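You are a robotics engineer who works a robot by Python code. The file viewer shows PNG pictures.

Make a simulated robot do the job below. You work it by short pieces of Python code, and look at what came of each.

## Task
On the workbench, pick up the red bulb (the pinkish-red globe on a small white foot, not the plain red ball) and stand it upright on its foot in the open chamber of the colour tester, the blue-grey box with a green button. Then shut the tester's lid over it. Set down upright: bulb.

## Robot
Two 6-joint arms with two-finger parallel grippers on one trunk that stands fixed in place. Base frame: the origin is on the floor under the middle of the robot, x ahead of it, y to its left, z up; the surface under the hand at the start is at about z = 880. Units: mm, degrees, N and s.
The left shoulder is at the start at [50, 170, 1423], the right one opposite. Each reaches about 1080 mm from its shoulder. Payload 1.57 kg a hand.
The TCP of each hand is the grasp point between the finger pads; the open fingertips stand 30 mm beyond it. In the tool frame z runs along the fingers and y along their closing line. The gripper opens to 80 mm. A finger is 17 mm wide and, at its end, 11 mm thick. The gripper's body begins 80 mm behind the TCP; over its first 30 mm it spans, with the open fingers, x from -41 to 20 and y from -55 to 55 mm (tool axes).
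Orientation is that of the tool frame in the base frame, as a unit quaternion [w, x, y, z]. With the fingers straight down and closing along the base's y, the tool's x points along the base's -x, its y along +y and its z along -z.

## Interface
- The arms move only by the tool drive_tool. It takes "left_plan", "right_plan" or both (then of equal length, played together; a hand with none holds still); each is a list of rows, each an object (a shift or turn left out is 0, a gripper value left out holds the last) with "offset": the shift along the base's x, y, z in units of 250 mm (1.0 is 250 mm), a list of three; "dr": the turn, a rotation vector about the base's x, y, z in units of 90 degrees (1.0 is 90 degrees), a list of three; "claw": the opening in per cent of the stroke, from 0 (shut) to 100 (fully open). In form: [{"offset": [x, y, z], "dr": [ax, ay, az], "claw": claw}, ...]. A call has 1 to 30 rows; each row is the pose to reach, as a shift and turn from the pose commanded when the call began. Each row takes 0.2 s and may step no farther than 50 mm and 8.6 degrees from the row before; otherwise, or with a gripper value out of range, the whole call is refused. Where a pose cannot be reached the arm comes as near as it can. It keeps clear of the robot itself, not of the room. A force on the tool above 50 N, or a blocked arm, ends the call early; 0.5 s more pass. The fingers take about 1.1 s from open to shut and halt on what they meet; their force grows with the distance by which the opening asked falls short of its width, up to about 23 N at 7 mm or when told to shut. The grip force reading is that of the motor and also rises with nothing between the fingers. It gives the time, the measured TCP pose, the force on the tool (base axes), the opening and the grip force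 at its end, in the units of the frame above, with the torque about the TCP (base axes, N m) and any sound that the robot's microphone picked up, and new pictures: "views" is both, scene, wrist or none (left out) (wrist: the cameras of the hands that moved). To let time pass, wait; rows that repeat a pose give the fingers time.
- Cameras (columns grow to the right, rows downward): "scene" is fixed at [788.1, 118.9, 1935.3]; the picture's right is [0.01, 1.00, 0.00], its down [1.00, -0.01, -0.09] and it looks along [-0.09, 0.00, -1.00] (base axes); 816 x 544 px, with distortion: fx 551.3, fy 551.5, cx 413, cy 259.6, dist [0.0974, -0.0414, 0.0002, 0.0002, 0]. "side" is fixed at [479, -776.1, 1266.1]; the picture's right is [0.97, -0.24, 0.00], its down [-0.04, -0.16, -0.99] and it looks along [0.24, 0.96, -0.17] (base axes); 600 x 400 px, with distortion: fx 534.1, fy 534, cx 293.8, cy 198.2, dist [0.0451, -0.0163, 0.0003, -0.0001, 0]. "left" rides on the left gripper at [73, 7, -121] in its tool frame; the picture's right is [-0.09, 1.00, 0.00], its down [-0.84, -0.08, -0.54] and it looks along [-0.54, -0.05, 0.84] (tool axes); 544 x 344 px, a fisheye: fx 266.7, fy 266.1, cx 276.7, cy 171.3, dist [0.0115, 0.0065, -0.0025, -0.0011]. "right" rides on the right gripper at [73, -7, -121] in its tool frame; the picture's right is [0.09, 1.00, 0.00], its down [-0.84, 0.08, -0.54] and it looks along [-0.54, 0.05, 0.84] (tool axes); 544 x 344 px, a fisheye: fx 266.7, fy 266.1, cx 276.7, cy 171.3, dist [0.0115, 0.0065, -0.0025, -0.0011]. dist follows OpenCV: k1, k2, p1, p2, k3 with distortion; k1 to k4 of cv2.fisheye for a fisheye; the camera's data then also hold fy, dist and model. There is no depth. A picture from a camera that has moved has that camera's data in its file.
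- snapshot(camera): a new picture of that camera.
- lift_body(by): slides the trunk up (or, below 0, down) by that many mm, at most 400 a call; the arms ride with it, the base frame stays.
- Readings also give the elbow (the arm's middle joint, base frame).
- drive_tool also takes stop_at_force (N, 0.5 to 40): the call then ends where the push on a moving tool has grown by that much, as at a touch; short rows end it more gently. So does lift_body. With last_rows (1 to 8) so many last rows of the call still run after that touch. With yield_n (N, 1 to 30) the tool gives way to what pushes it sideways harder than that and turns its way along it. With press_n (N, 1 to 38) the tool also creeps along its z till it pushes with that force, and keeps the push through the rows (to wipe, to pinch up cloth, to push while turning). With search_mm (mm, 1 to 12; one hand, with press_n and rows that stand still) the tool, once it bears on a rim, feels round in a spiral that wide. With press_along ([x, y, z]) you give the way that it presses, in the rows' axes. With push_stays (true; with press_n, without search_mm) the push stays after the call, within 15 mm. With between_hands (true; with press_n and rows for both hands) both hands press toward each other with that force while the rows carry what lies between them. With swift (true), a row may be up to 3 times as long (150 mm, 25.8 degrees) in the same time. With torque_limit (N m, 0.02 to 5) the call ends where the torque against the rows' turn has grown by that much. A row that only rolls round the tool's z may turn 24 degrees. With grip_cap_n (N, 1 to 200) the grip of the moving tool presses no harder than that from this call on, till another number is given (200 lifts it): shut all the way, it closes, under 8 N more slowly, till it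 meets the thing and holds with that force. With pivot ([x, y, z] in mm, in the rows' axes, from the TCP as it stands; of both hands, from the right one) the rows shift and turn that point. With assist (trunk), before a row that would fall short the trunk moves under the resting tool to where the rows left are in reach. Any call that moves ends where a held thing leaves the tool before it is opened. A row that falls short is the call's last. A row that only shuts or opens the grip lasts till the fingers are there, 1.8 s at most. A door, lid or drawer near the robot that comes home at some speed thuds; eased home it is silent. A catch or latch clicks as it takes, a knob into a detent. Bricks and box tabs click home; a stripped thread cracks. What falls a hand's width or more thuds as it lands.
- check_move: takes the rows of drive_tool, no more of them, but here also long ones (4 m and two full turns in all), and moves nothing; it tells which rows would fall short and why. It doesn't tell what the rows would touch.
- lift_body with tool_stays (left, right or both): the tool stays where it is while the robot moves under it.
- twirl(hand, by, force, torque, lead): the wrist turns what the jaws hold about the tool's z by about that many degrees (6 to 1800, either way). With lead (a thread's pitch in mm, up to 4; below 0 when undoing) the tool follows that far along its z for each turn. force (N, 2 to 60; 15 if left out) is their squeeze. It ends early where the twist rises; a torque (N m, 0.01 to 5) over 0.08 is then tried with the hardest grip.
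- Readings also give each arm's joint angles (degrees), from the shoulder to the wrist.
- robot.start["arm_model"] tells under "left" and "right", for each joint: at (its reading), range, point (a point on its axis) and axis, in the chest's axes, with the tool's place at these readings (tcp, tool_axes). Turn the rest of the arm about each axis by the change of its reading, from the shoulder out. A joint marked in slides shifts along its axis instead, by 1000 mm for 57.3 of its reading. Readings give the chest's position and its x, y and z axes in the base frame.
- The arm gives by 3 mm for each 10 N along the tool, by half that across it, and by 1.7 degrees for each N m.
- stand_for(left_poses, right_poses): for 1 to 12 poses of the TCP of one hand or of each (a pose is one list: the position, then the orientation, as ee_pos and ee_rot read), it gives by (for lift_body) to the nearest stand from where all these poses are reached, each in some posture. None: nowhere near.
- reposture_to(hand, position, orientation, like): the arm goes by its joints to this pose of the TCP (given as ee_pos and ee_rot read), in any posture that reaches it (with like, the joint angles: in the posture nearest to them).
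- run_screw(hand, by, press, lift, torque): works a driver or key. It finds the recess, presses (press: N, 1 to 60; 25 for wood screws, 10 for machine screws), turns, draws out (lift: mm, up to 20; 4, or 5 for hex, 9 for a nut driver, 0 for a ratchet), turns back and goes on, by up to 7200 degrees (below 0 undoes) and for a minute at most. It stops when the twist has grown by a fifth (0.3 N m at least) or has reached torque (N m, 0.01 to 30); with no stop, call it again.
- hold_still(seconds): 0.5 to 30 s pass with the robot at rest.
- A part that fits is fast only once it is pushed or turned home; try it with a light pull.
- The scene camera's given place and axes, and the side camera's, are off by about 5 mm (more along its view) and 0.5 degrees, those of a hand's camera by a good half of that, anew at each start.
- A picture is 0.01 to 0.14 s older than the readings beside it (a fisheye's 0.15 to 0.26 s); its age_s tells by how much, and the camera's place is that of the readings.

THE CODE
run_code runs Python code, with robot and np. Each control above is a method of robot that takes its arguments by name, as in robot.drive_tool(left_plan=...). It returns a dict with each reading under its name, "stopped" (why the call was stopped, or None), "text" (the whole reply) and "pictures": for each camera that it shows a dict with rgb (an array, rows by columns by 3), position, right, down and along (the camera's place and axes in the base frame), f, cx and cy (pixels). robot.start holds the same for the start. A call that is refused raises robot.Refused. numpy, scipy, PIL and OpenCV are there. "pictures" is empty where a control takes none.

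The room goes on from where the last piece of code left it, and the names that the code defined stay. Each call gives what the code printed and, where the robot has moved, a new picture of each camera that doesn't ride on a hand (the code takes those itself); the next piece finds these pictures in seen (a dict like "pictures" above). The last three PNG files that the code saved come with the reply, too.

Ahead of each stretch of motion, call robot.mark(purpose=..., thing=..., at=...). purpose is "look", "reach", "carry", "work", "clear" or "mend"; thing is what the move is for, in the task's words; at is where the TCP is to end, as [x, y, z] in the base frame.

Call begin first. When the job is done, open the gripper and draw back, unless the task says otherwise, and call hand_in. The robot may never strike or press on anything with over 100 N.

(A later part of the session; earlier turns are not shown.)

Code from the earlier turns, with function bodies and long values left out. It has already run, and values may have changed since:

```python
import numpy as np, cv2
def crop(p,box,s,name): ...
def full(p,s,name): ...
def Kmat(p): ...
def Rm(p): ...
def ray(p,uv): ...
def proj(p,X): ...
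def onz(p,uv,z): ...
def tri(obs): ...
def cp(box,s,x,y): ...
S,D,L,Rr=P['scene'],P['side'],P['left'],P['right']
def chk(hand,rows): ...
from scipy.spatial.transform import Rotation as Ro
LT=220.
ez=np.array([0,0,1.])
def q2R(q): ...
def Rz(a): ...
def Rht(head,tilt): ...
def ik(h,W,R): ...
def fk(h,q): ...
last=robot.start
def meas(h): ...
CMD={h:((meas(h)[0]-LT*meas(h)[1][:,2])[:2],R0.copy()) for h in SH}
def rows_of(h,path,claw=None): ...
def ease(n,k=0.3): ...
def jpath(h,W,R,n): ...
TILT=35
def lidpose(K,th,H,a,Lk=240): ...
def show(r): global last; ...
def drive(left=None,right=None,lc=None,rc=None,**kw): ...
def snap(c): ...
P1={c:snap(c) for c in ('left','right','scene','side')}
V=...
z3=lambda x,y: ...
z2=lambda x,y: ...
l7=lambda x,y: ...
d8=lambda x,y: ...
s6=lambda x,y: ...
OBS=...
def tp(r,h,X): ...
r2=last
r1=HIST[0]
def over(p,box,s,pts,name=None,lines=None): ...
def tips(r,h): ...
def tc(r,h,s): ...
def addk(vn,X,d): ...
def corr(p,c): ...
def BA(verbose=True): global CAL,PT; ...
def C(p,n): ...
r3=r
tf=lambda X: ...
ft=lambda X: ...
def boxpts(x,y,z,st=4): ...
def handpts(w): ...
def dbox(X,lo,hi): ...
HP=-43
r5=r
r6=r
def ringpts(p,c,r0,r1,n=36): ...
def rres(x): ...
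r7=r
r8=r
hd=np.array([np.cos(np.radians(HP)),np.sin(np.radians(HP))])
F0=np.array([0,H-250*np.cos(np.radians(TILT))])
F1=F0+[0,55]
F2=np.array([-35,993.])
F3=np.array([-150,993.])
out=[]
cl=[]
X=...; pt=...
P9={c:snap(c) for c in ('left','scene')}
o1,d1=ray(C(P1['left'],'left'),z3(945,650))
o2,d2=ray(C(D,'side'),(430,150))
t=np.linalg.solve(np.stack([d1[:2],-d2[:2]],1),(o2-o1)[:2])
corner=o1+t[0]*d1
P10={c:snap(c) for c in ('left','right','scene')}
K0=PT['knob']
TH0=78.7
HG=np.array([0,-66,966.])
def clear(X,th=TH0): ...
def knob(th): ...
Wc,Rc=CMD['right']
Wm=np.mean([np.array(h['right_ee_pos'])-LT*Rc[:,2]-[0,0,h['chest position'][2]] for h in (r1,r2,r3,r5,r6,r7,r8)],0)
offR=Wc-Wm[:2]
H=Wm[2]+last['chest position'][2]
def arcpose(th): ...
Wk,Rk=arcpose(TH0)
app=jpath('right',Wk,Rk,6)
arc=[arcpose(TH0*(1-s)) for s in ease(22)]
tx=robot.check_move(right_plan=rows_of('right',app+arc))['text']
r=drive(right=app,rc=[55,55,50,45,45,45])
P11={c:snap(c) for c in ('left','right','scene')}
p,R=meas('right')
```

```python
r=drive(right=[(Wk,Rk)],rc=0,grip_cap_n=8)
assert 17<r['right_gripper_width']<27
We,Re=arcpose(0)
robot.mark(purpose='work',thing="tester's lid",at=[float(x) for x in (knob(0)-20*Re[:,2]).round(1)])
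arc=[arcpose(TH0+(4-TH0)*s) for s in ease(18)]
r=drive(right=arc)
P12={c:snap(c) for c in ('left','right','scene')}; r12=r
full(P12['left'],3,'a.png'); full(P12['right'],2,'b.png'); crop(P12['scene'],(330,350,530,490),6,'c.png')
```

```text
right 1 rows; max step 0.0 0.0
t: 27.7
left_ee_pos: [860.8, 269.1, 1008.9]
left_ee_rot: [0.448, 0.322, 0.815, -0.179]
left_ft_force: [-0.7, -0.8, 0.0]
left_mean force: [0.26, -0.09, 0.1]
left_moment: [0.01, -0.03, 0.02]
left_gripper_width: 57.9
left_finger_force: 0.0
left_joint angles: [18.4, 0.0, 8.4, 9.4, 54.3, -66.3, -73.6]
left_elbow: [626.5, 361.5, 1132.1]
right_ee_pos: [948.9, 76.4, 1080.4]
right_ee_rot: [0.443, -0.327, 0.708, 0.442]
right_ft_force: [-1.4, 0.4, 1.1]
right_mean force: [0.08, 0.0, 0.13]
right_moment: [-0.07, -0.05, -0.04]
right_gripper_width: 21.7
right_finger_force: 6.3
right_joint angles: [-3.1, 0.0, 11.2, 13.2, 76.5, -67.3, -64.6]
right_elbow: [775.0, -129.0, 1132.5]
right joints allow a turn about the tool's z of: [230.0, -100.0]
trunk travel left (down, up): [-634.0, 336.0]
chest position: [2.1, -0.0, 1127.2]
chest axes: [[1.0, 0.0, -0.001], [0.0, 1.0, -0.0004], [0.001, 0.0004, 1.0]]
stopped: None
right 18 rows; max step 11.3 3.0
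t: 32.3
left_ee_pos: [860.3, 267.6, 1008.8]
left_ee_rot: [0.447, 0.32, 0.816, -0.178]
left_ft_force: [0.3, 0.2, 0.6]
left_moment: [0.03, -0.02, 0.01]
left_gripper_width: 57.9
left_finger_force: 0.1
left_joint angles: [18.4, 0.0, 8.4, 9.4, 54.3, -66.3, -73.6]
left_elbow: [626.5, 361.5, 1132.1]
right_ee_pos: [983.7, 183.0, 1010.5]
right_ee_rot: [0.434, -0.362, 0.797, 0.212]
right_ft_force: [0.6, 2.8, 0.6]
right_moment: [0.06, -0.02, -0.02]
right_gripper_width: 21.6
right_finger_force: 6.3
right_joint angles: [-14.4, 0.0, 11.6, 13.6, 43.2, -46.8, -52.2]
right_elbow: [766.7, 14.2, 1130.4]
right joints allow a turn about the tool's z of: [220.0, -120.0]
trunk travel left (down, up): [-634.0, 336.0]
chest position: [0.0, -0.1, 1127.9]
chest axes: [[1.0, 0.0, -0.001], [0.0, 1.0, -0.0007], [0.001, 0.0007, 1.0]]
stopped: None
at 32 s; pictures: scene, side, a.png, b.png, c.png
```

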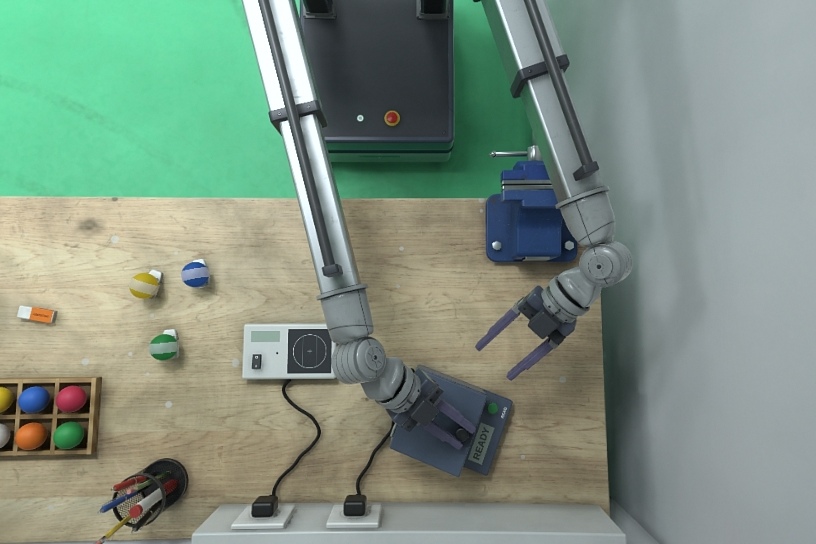

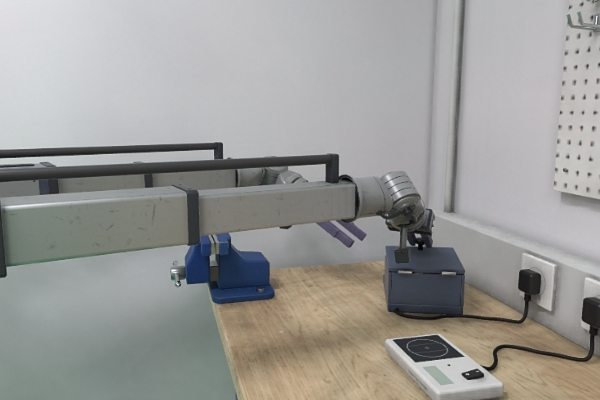

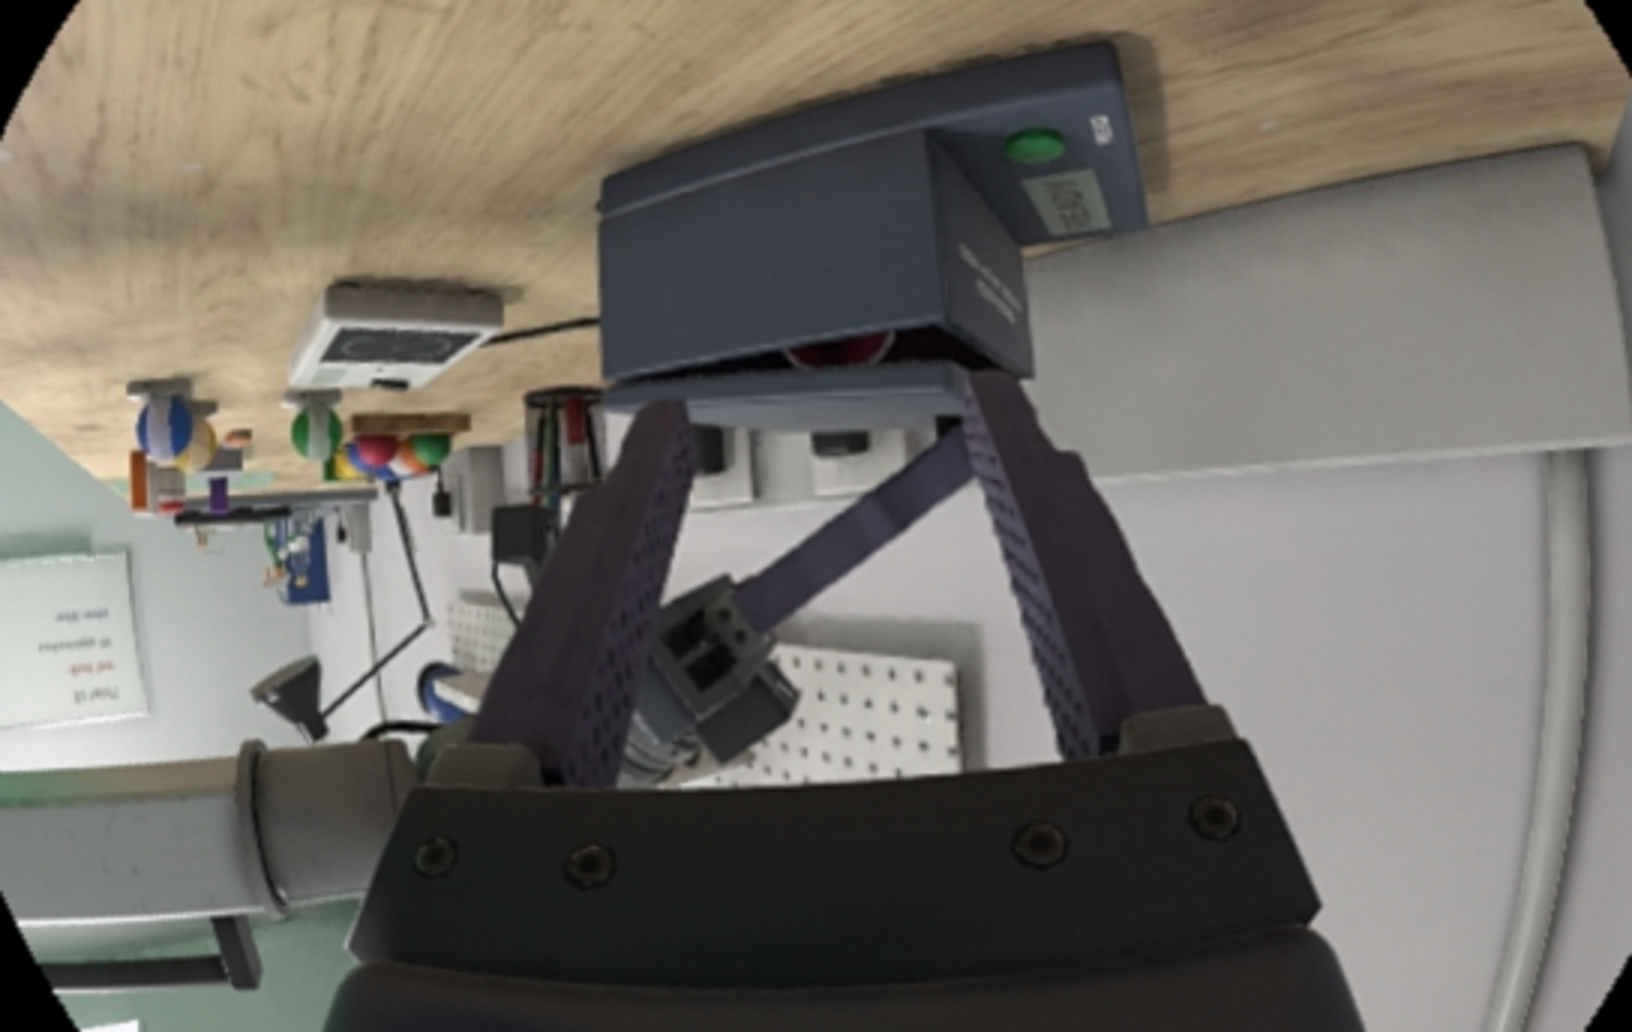

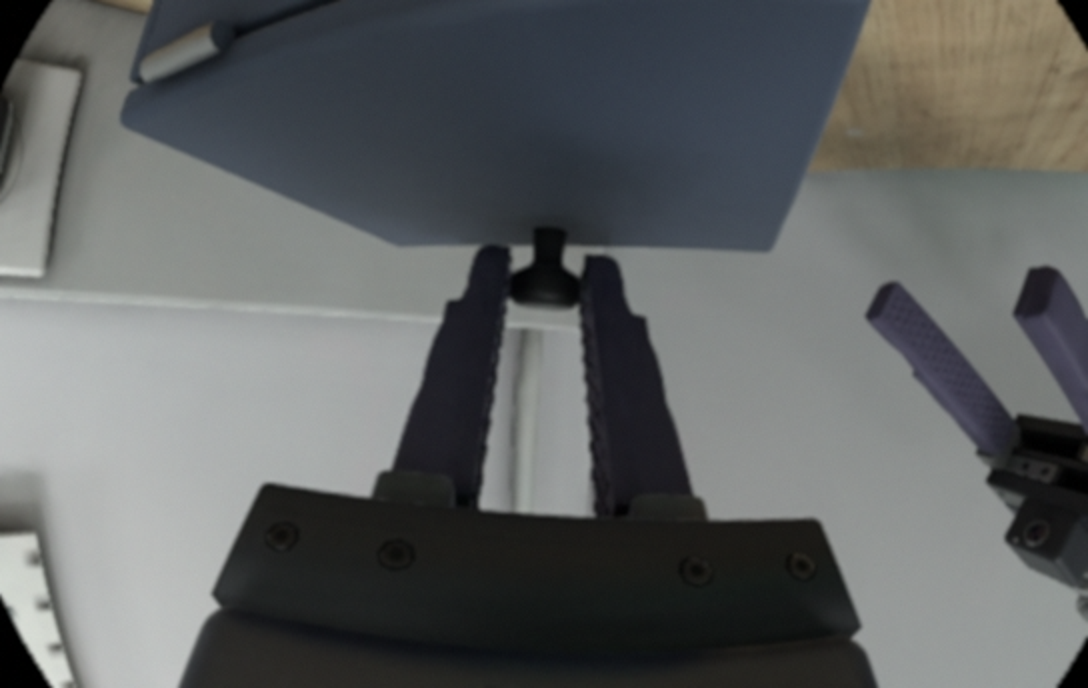

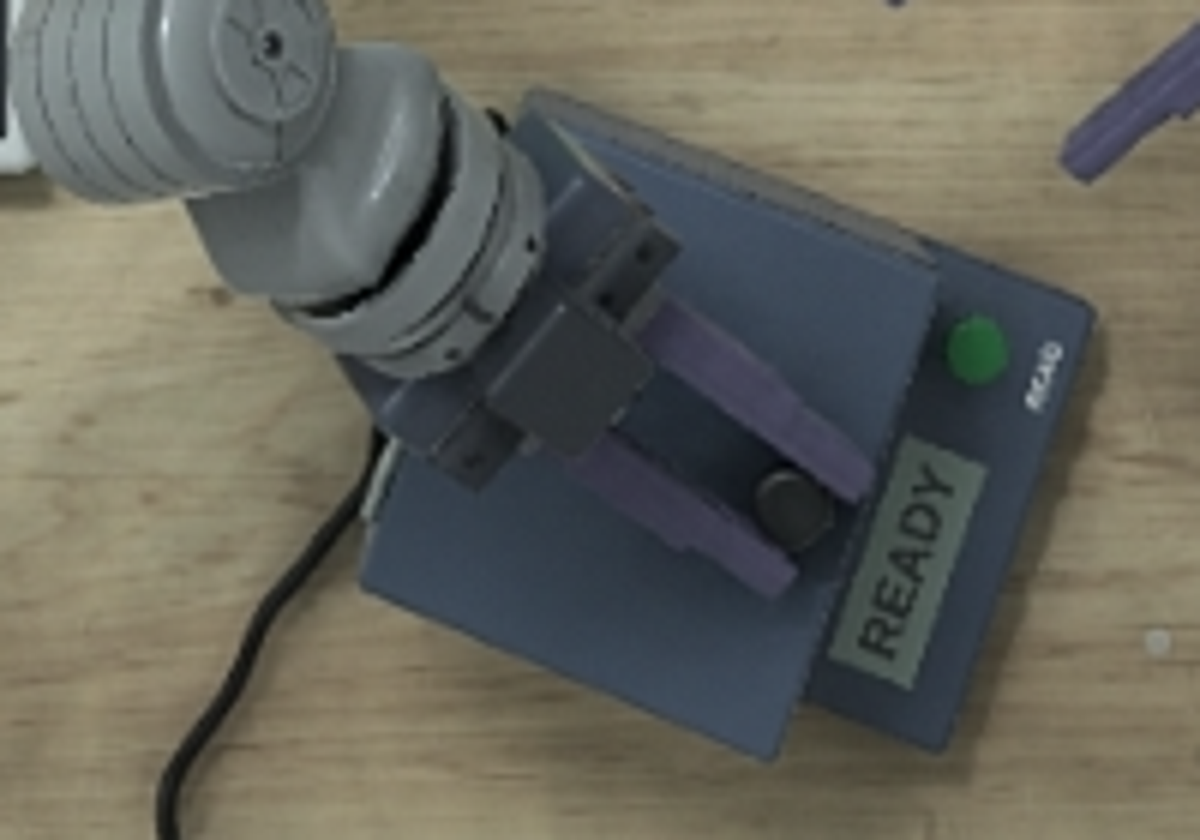

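```python
r=drive(right=[arcpose(t) for t in (2.8,1.5,0.4,-0.4,-1.0,-1.6)],stop_at_force=4)
P13={c:snap(c) for c in ('left','right','scene')}; r13=r
crop(P13['left'],(185,70,365,175),8,'a.png'); full(P13['right'],2,'b.png')
```

```text
right 6 rows; max step 2.3 0.8
t: 34.3
left_ee_pos: [860.0, 267.5, 1009.0]
left_ee_rot: [0.448, 0.32, 0.816, -0.178]
left_ft_force: [-0.1, 0.6, 0.4]
left_moment: [0.02, 0.03, 0.01]
left_gripper_width: 57.9
left_finger_force: 0.1
left_joint angles: [18.4, 0.0, 8.4, 9.4, 54.2, -66.3, -73.6]
left_elbow: [626.5, 361.5, 1132.1]
right_ee_pos: [984.1, 186.2, 1001.9]
right_ee_rot: [0.422, -0.373, 0.804, 0.193]
right_ft_force: [0.7, 1.0, 2.3]
right_moment: [0.02, -0.05, 0.02]
right_gripper_width: 21.6
right_finger_force: 6.1
right_joint angles: [-15.0, 0.0, 11.8, 13.6, 39.2, -47.3, -50.6]
right_elbow: [772.5, 21.0, 1127.4]
right joints allow a turn about the tool's z of: [220.0, -120.0]
trunk travel left (down, up): [-634.0, 336.0]
chest position: [-0.3, -0.1, 1128.0]
chest axes: [[1.0, 0.0, -0.0008], [0.0, 1.0, -0.0007], [0.0008, 0.0007, 1.0]]
heard: click
stopped in row 6 (right hand): the force on the tool changed by as much as was asked; the commanded pose now lies on the row's line, as far along as the tool got
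stopped: stopped in row 6 (right hand): the force on the tool changed by as much as was asked; the commanded pose now lies on the row's line, as far along as the tool got
at 34 s; pictures: scene, side, a.png, b.png
```

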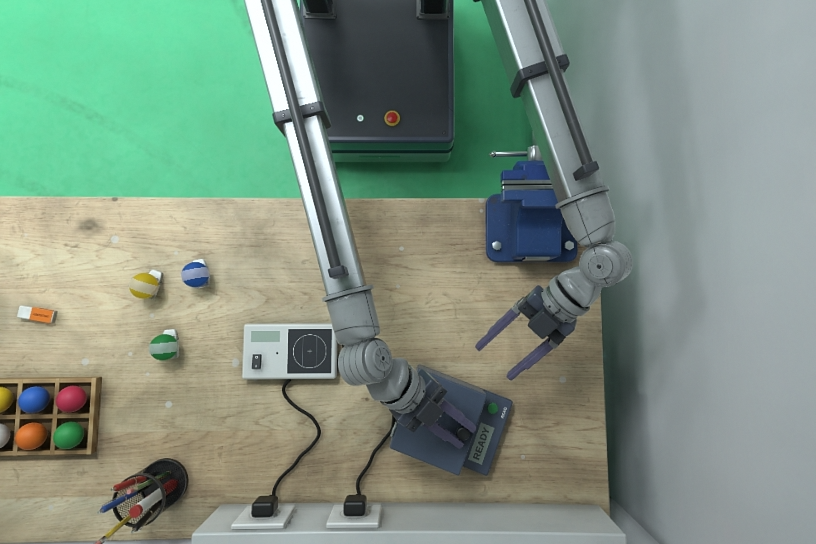

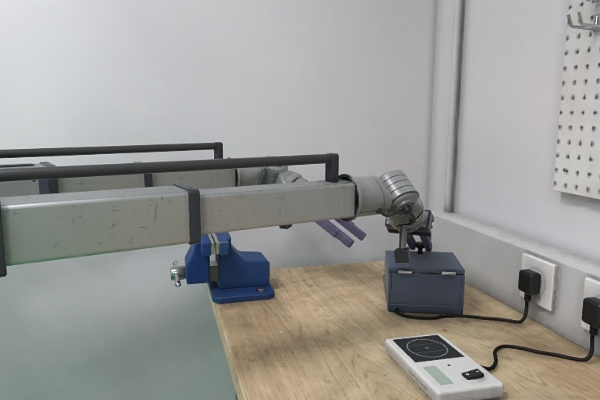

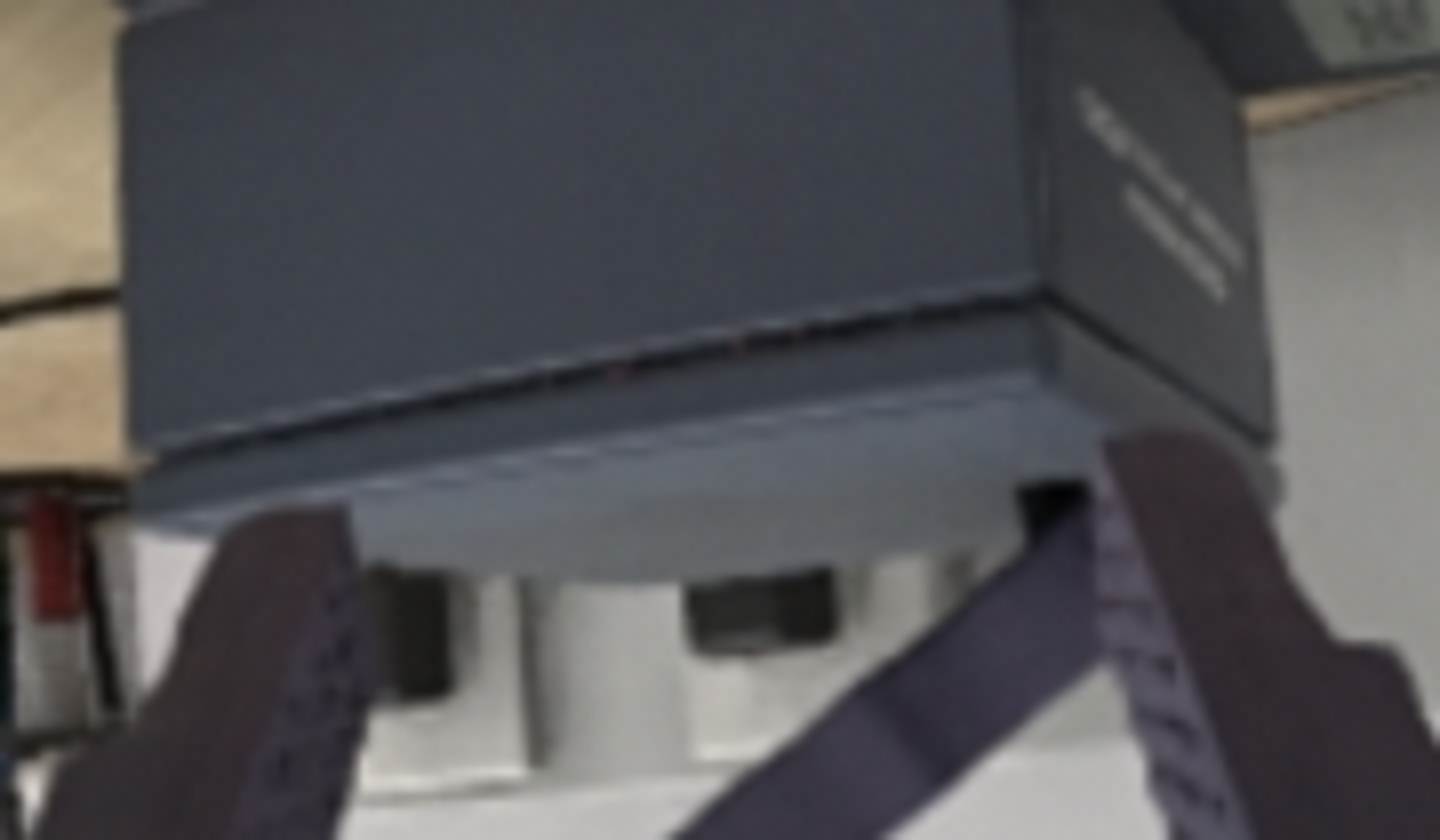

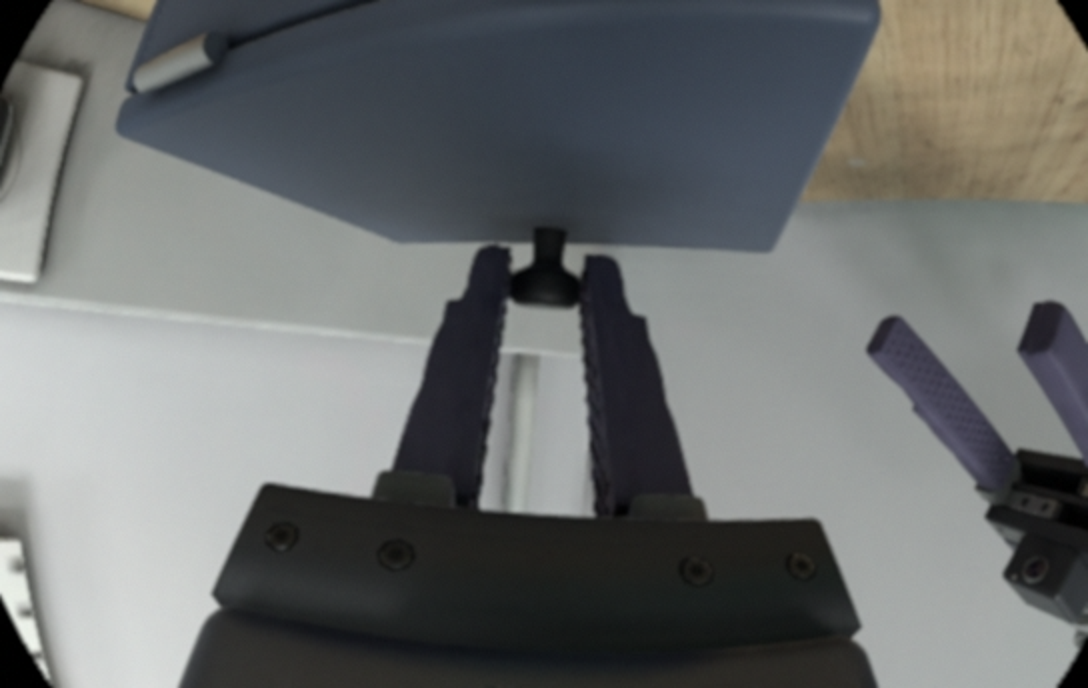

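```python
p,R=meas('right')
robot.mark(purpose='clear',thing="tester's lid",at=[float(x) for x in (p+150*ez).round(1)])
r=robot.drive_tool(right_plan=[{'claw':75}]); print(r['stopped'],r['right_gripper_width'],r['right_ft_force'])
assert r['right_gripper_width']>45
r=robot.lift_body(by=150); show(r)
P14={c:snap(c) for c in ('left','side','scene')}
crop(P14['scene'],(370,350,530,490),6,'a.png'); crop(P14['side'],(375,215,480,325),8,'b.png'); full(P14['left'],2,'c.png')
```

```text
None 59.4 [-0.2, 0.0, 0.9]
t: 37.5
left_ee_pos: [860.6, 268.2, 1158.2]
left_ee_rot: [0.448, 0.32, 0.816, -0.178]
left_ft_force: [-0.2, -0.3, 0.1]
left_moment: [0.02, -0.01, -0.03]
left_gripper_width: 57.9
left_finger_force: 0.0
left_joint angles: [18.4, 0.0, 8.4, 9.4, 54.2, -66.3, -73.6]
left_elbow: [631.8, 360.3, 1280.0]
right_ee_pos: [983.7, 185.4, 1151.3]
right_ee_rot: [0.42, -0.374, 0.804, 0.193]
right_ft_force: [-0.3, -1.1, 0.5]
right_moment: [0.03, -0.01, 0.0]
right_gripper_width: 59.4
right_finger_force: 0.1
right_joint angles: [-15.0, 0.0, 11.8, 13.6, 39.0, -47.5, -50.5]
right_elbow: [771.1, 21.2, 1278.9]
trunk travel left (down, up): [-784.0, 186.0]
chest position: [1.3, 0.8, 1277.7]
chest axes: [[1.0, 0.0, -0.0011], [0.0, 1.0, -0.0007], [0.0011, 0.0007, 1.0]]
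at 38 s; pictures: scene, side, a.png, b.png, c.png
```

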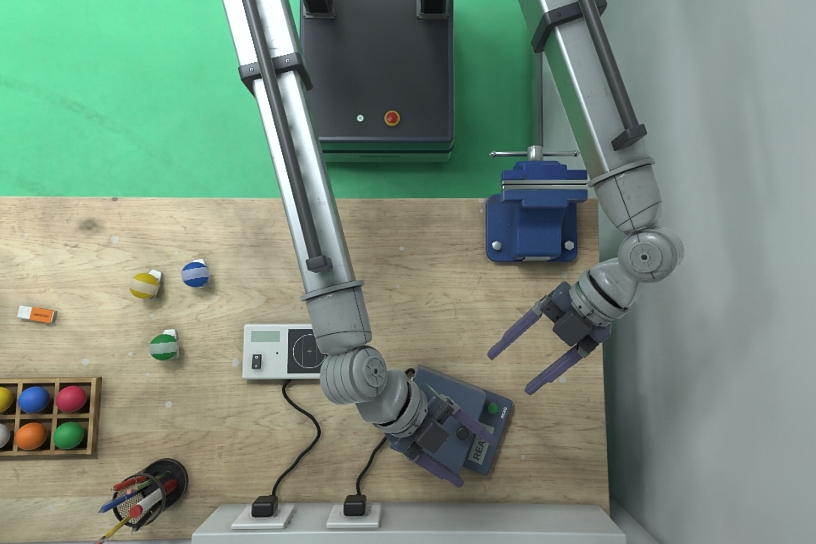

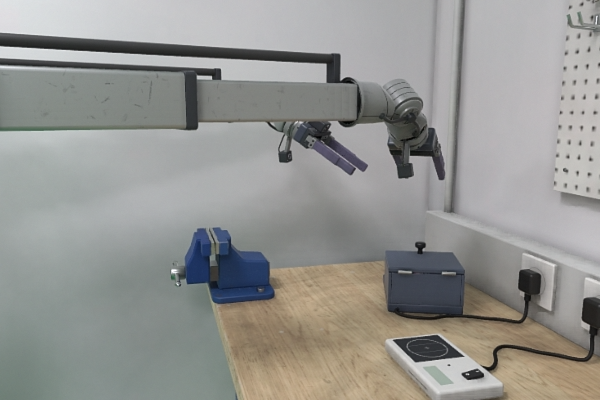

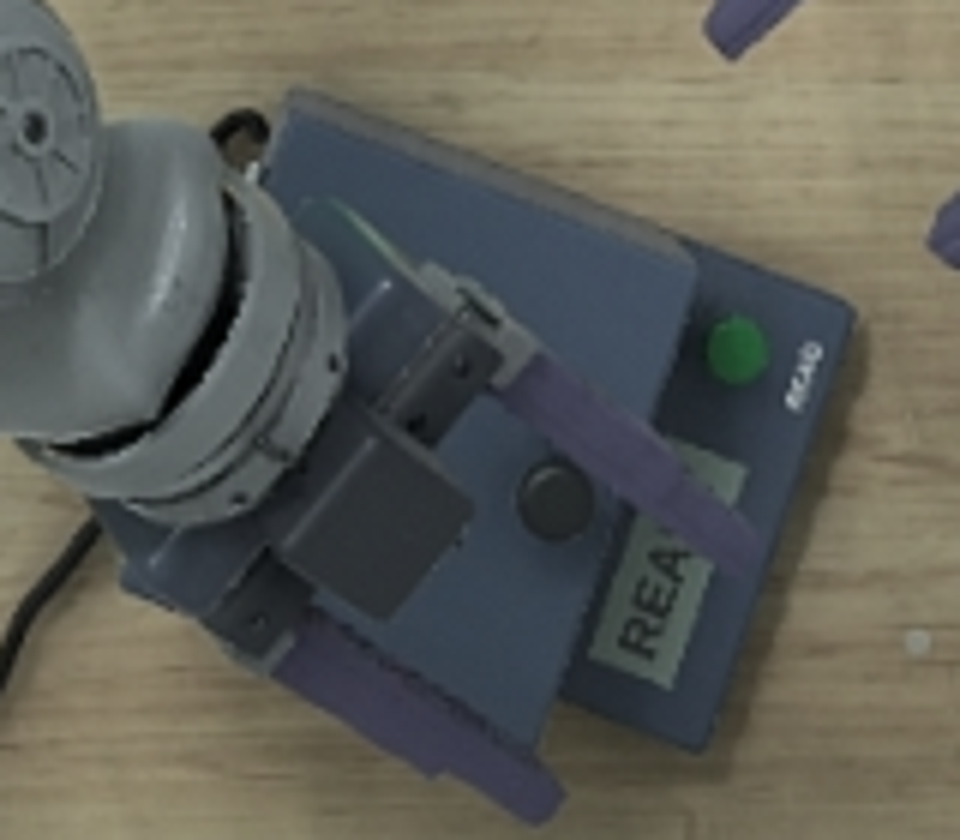

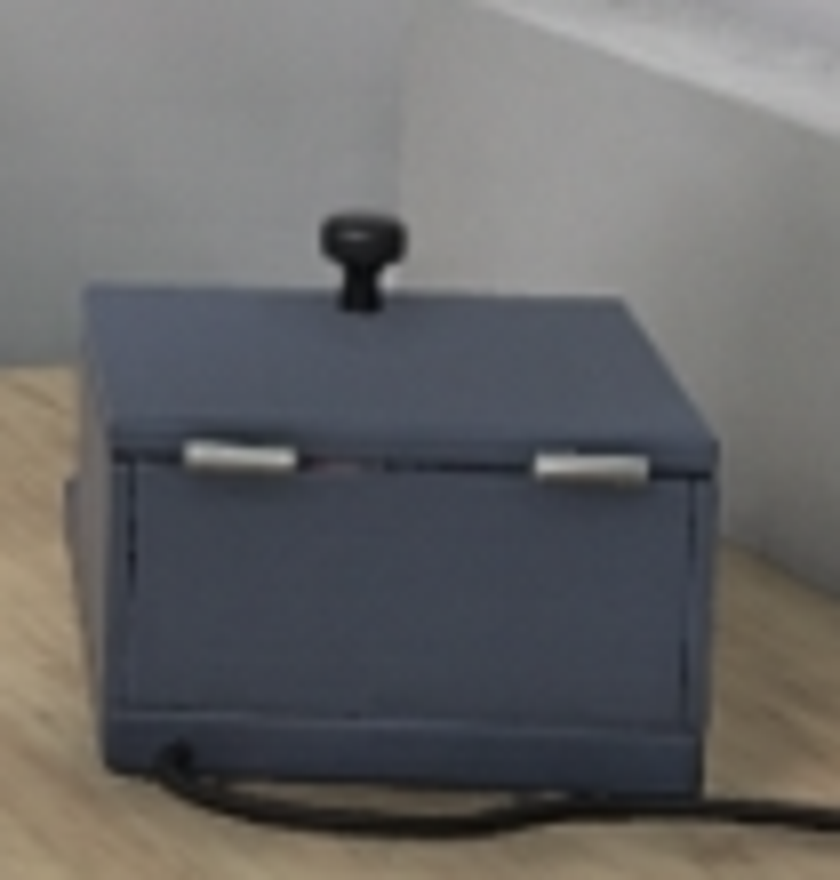

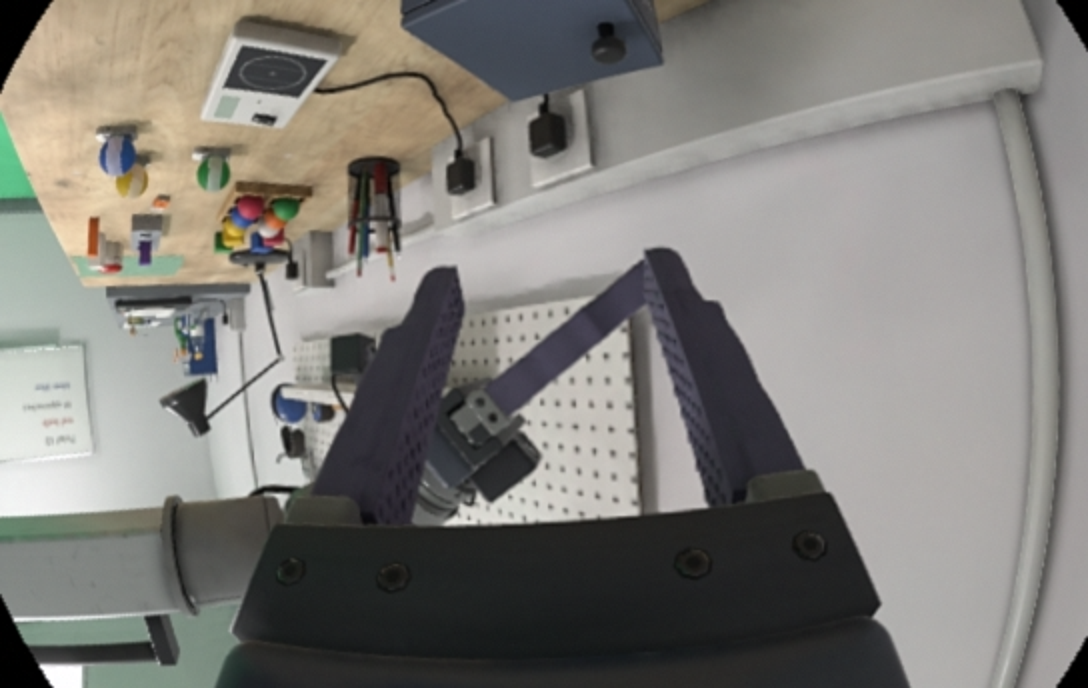

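Request:
hand_in()

```text
Handed in.
```

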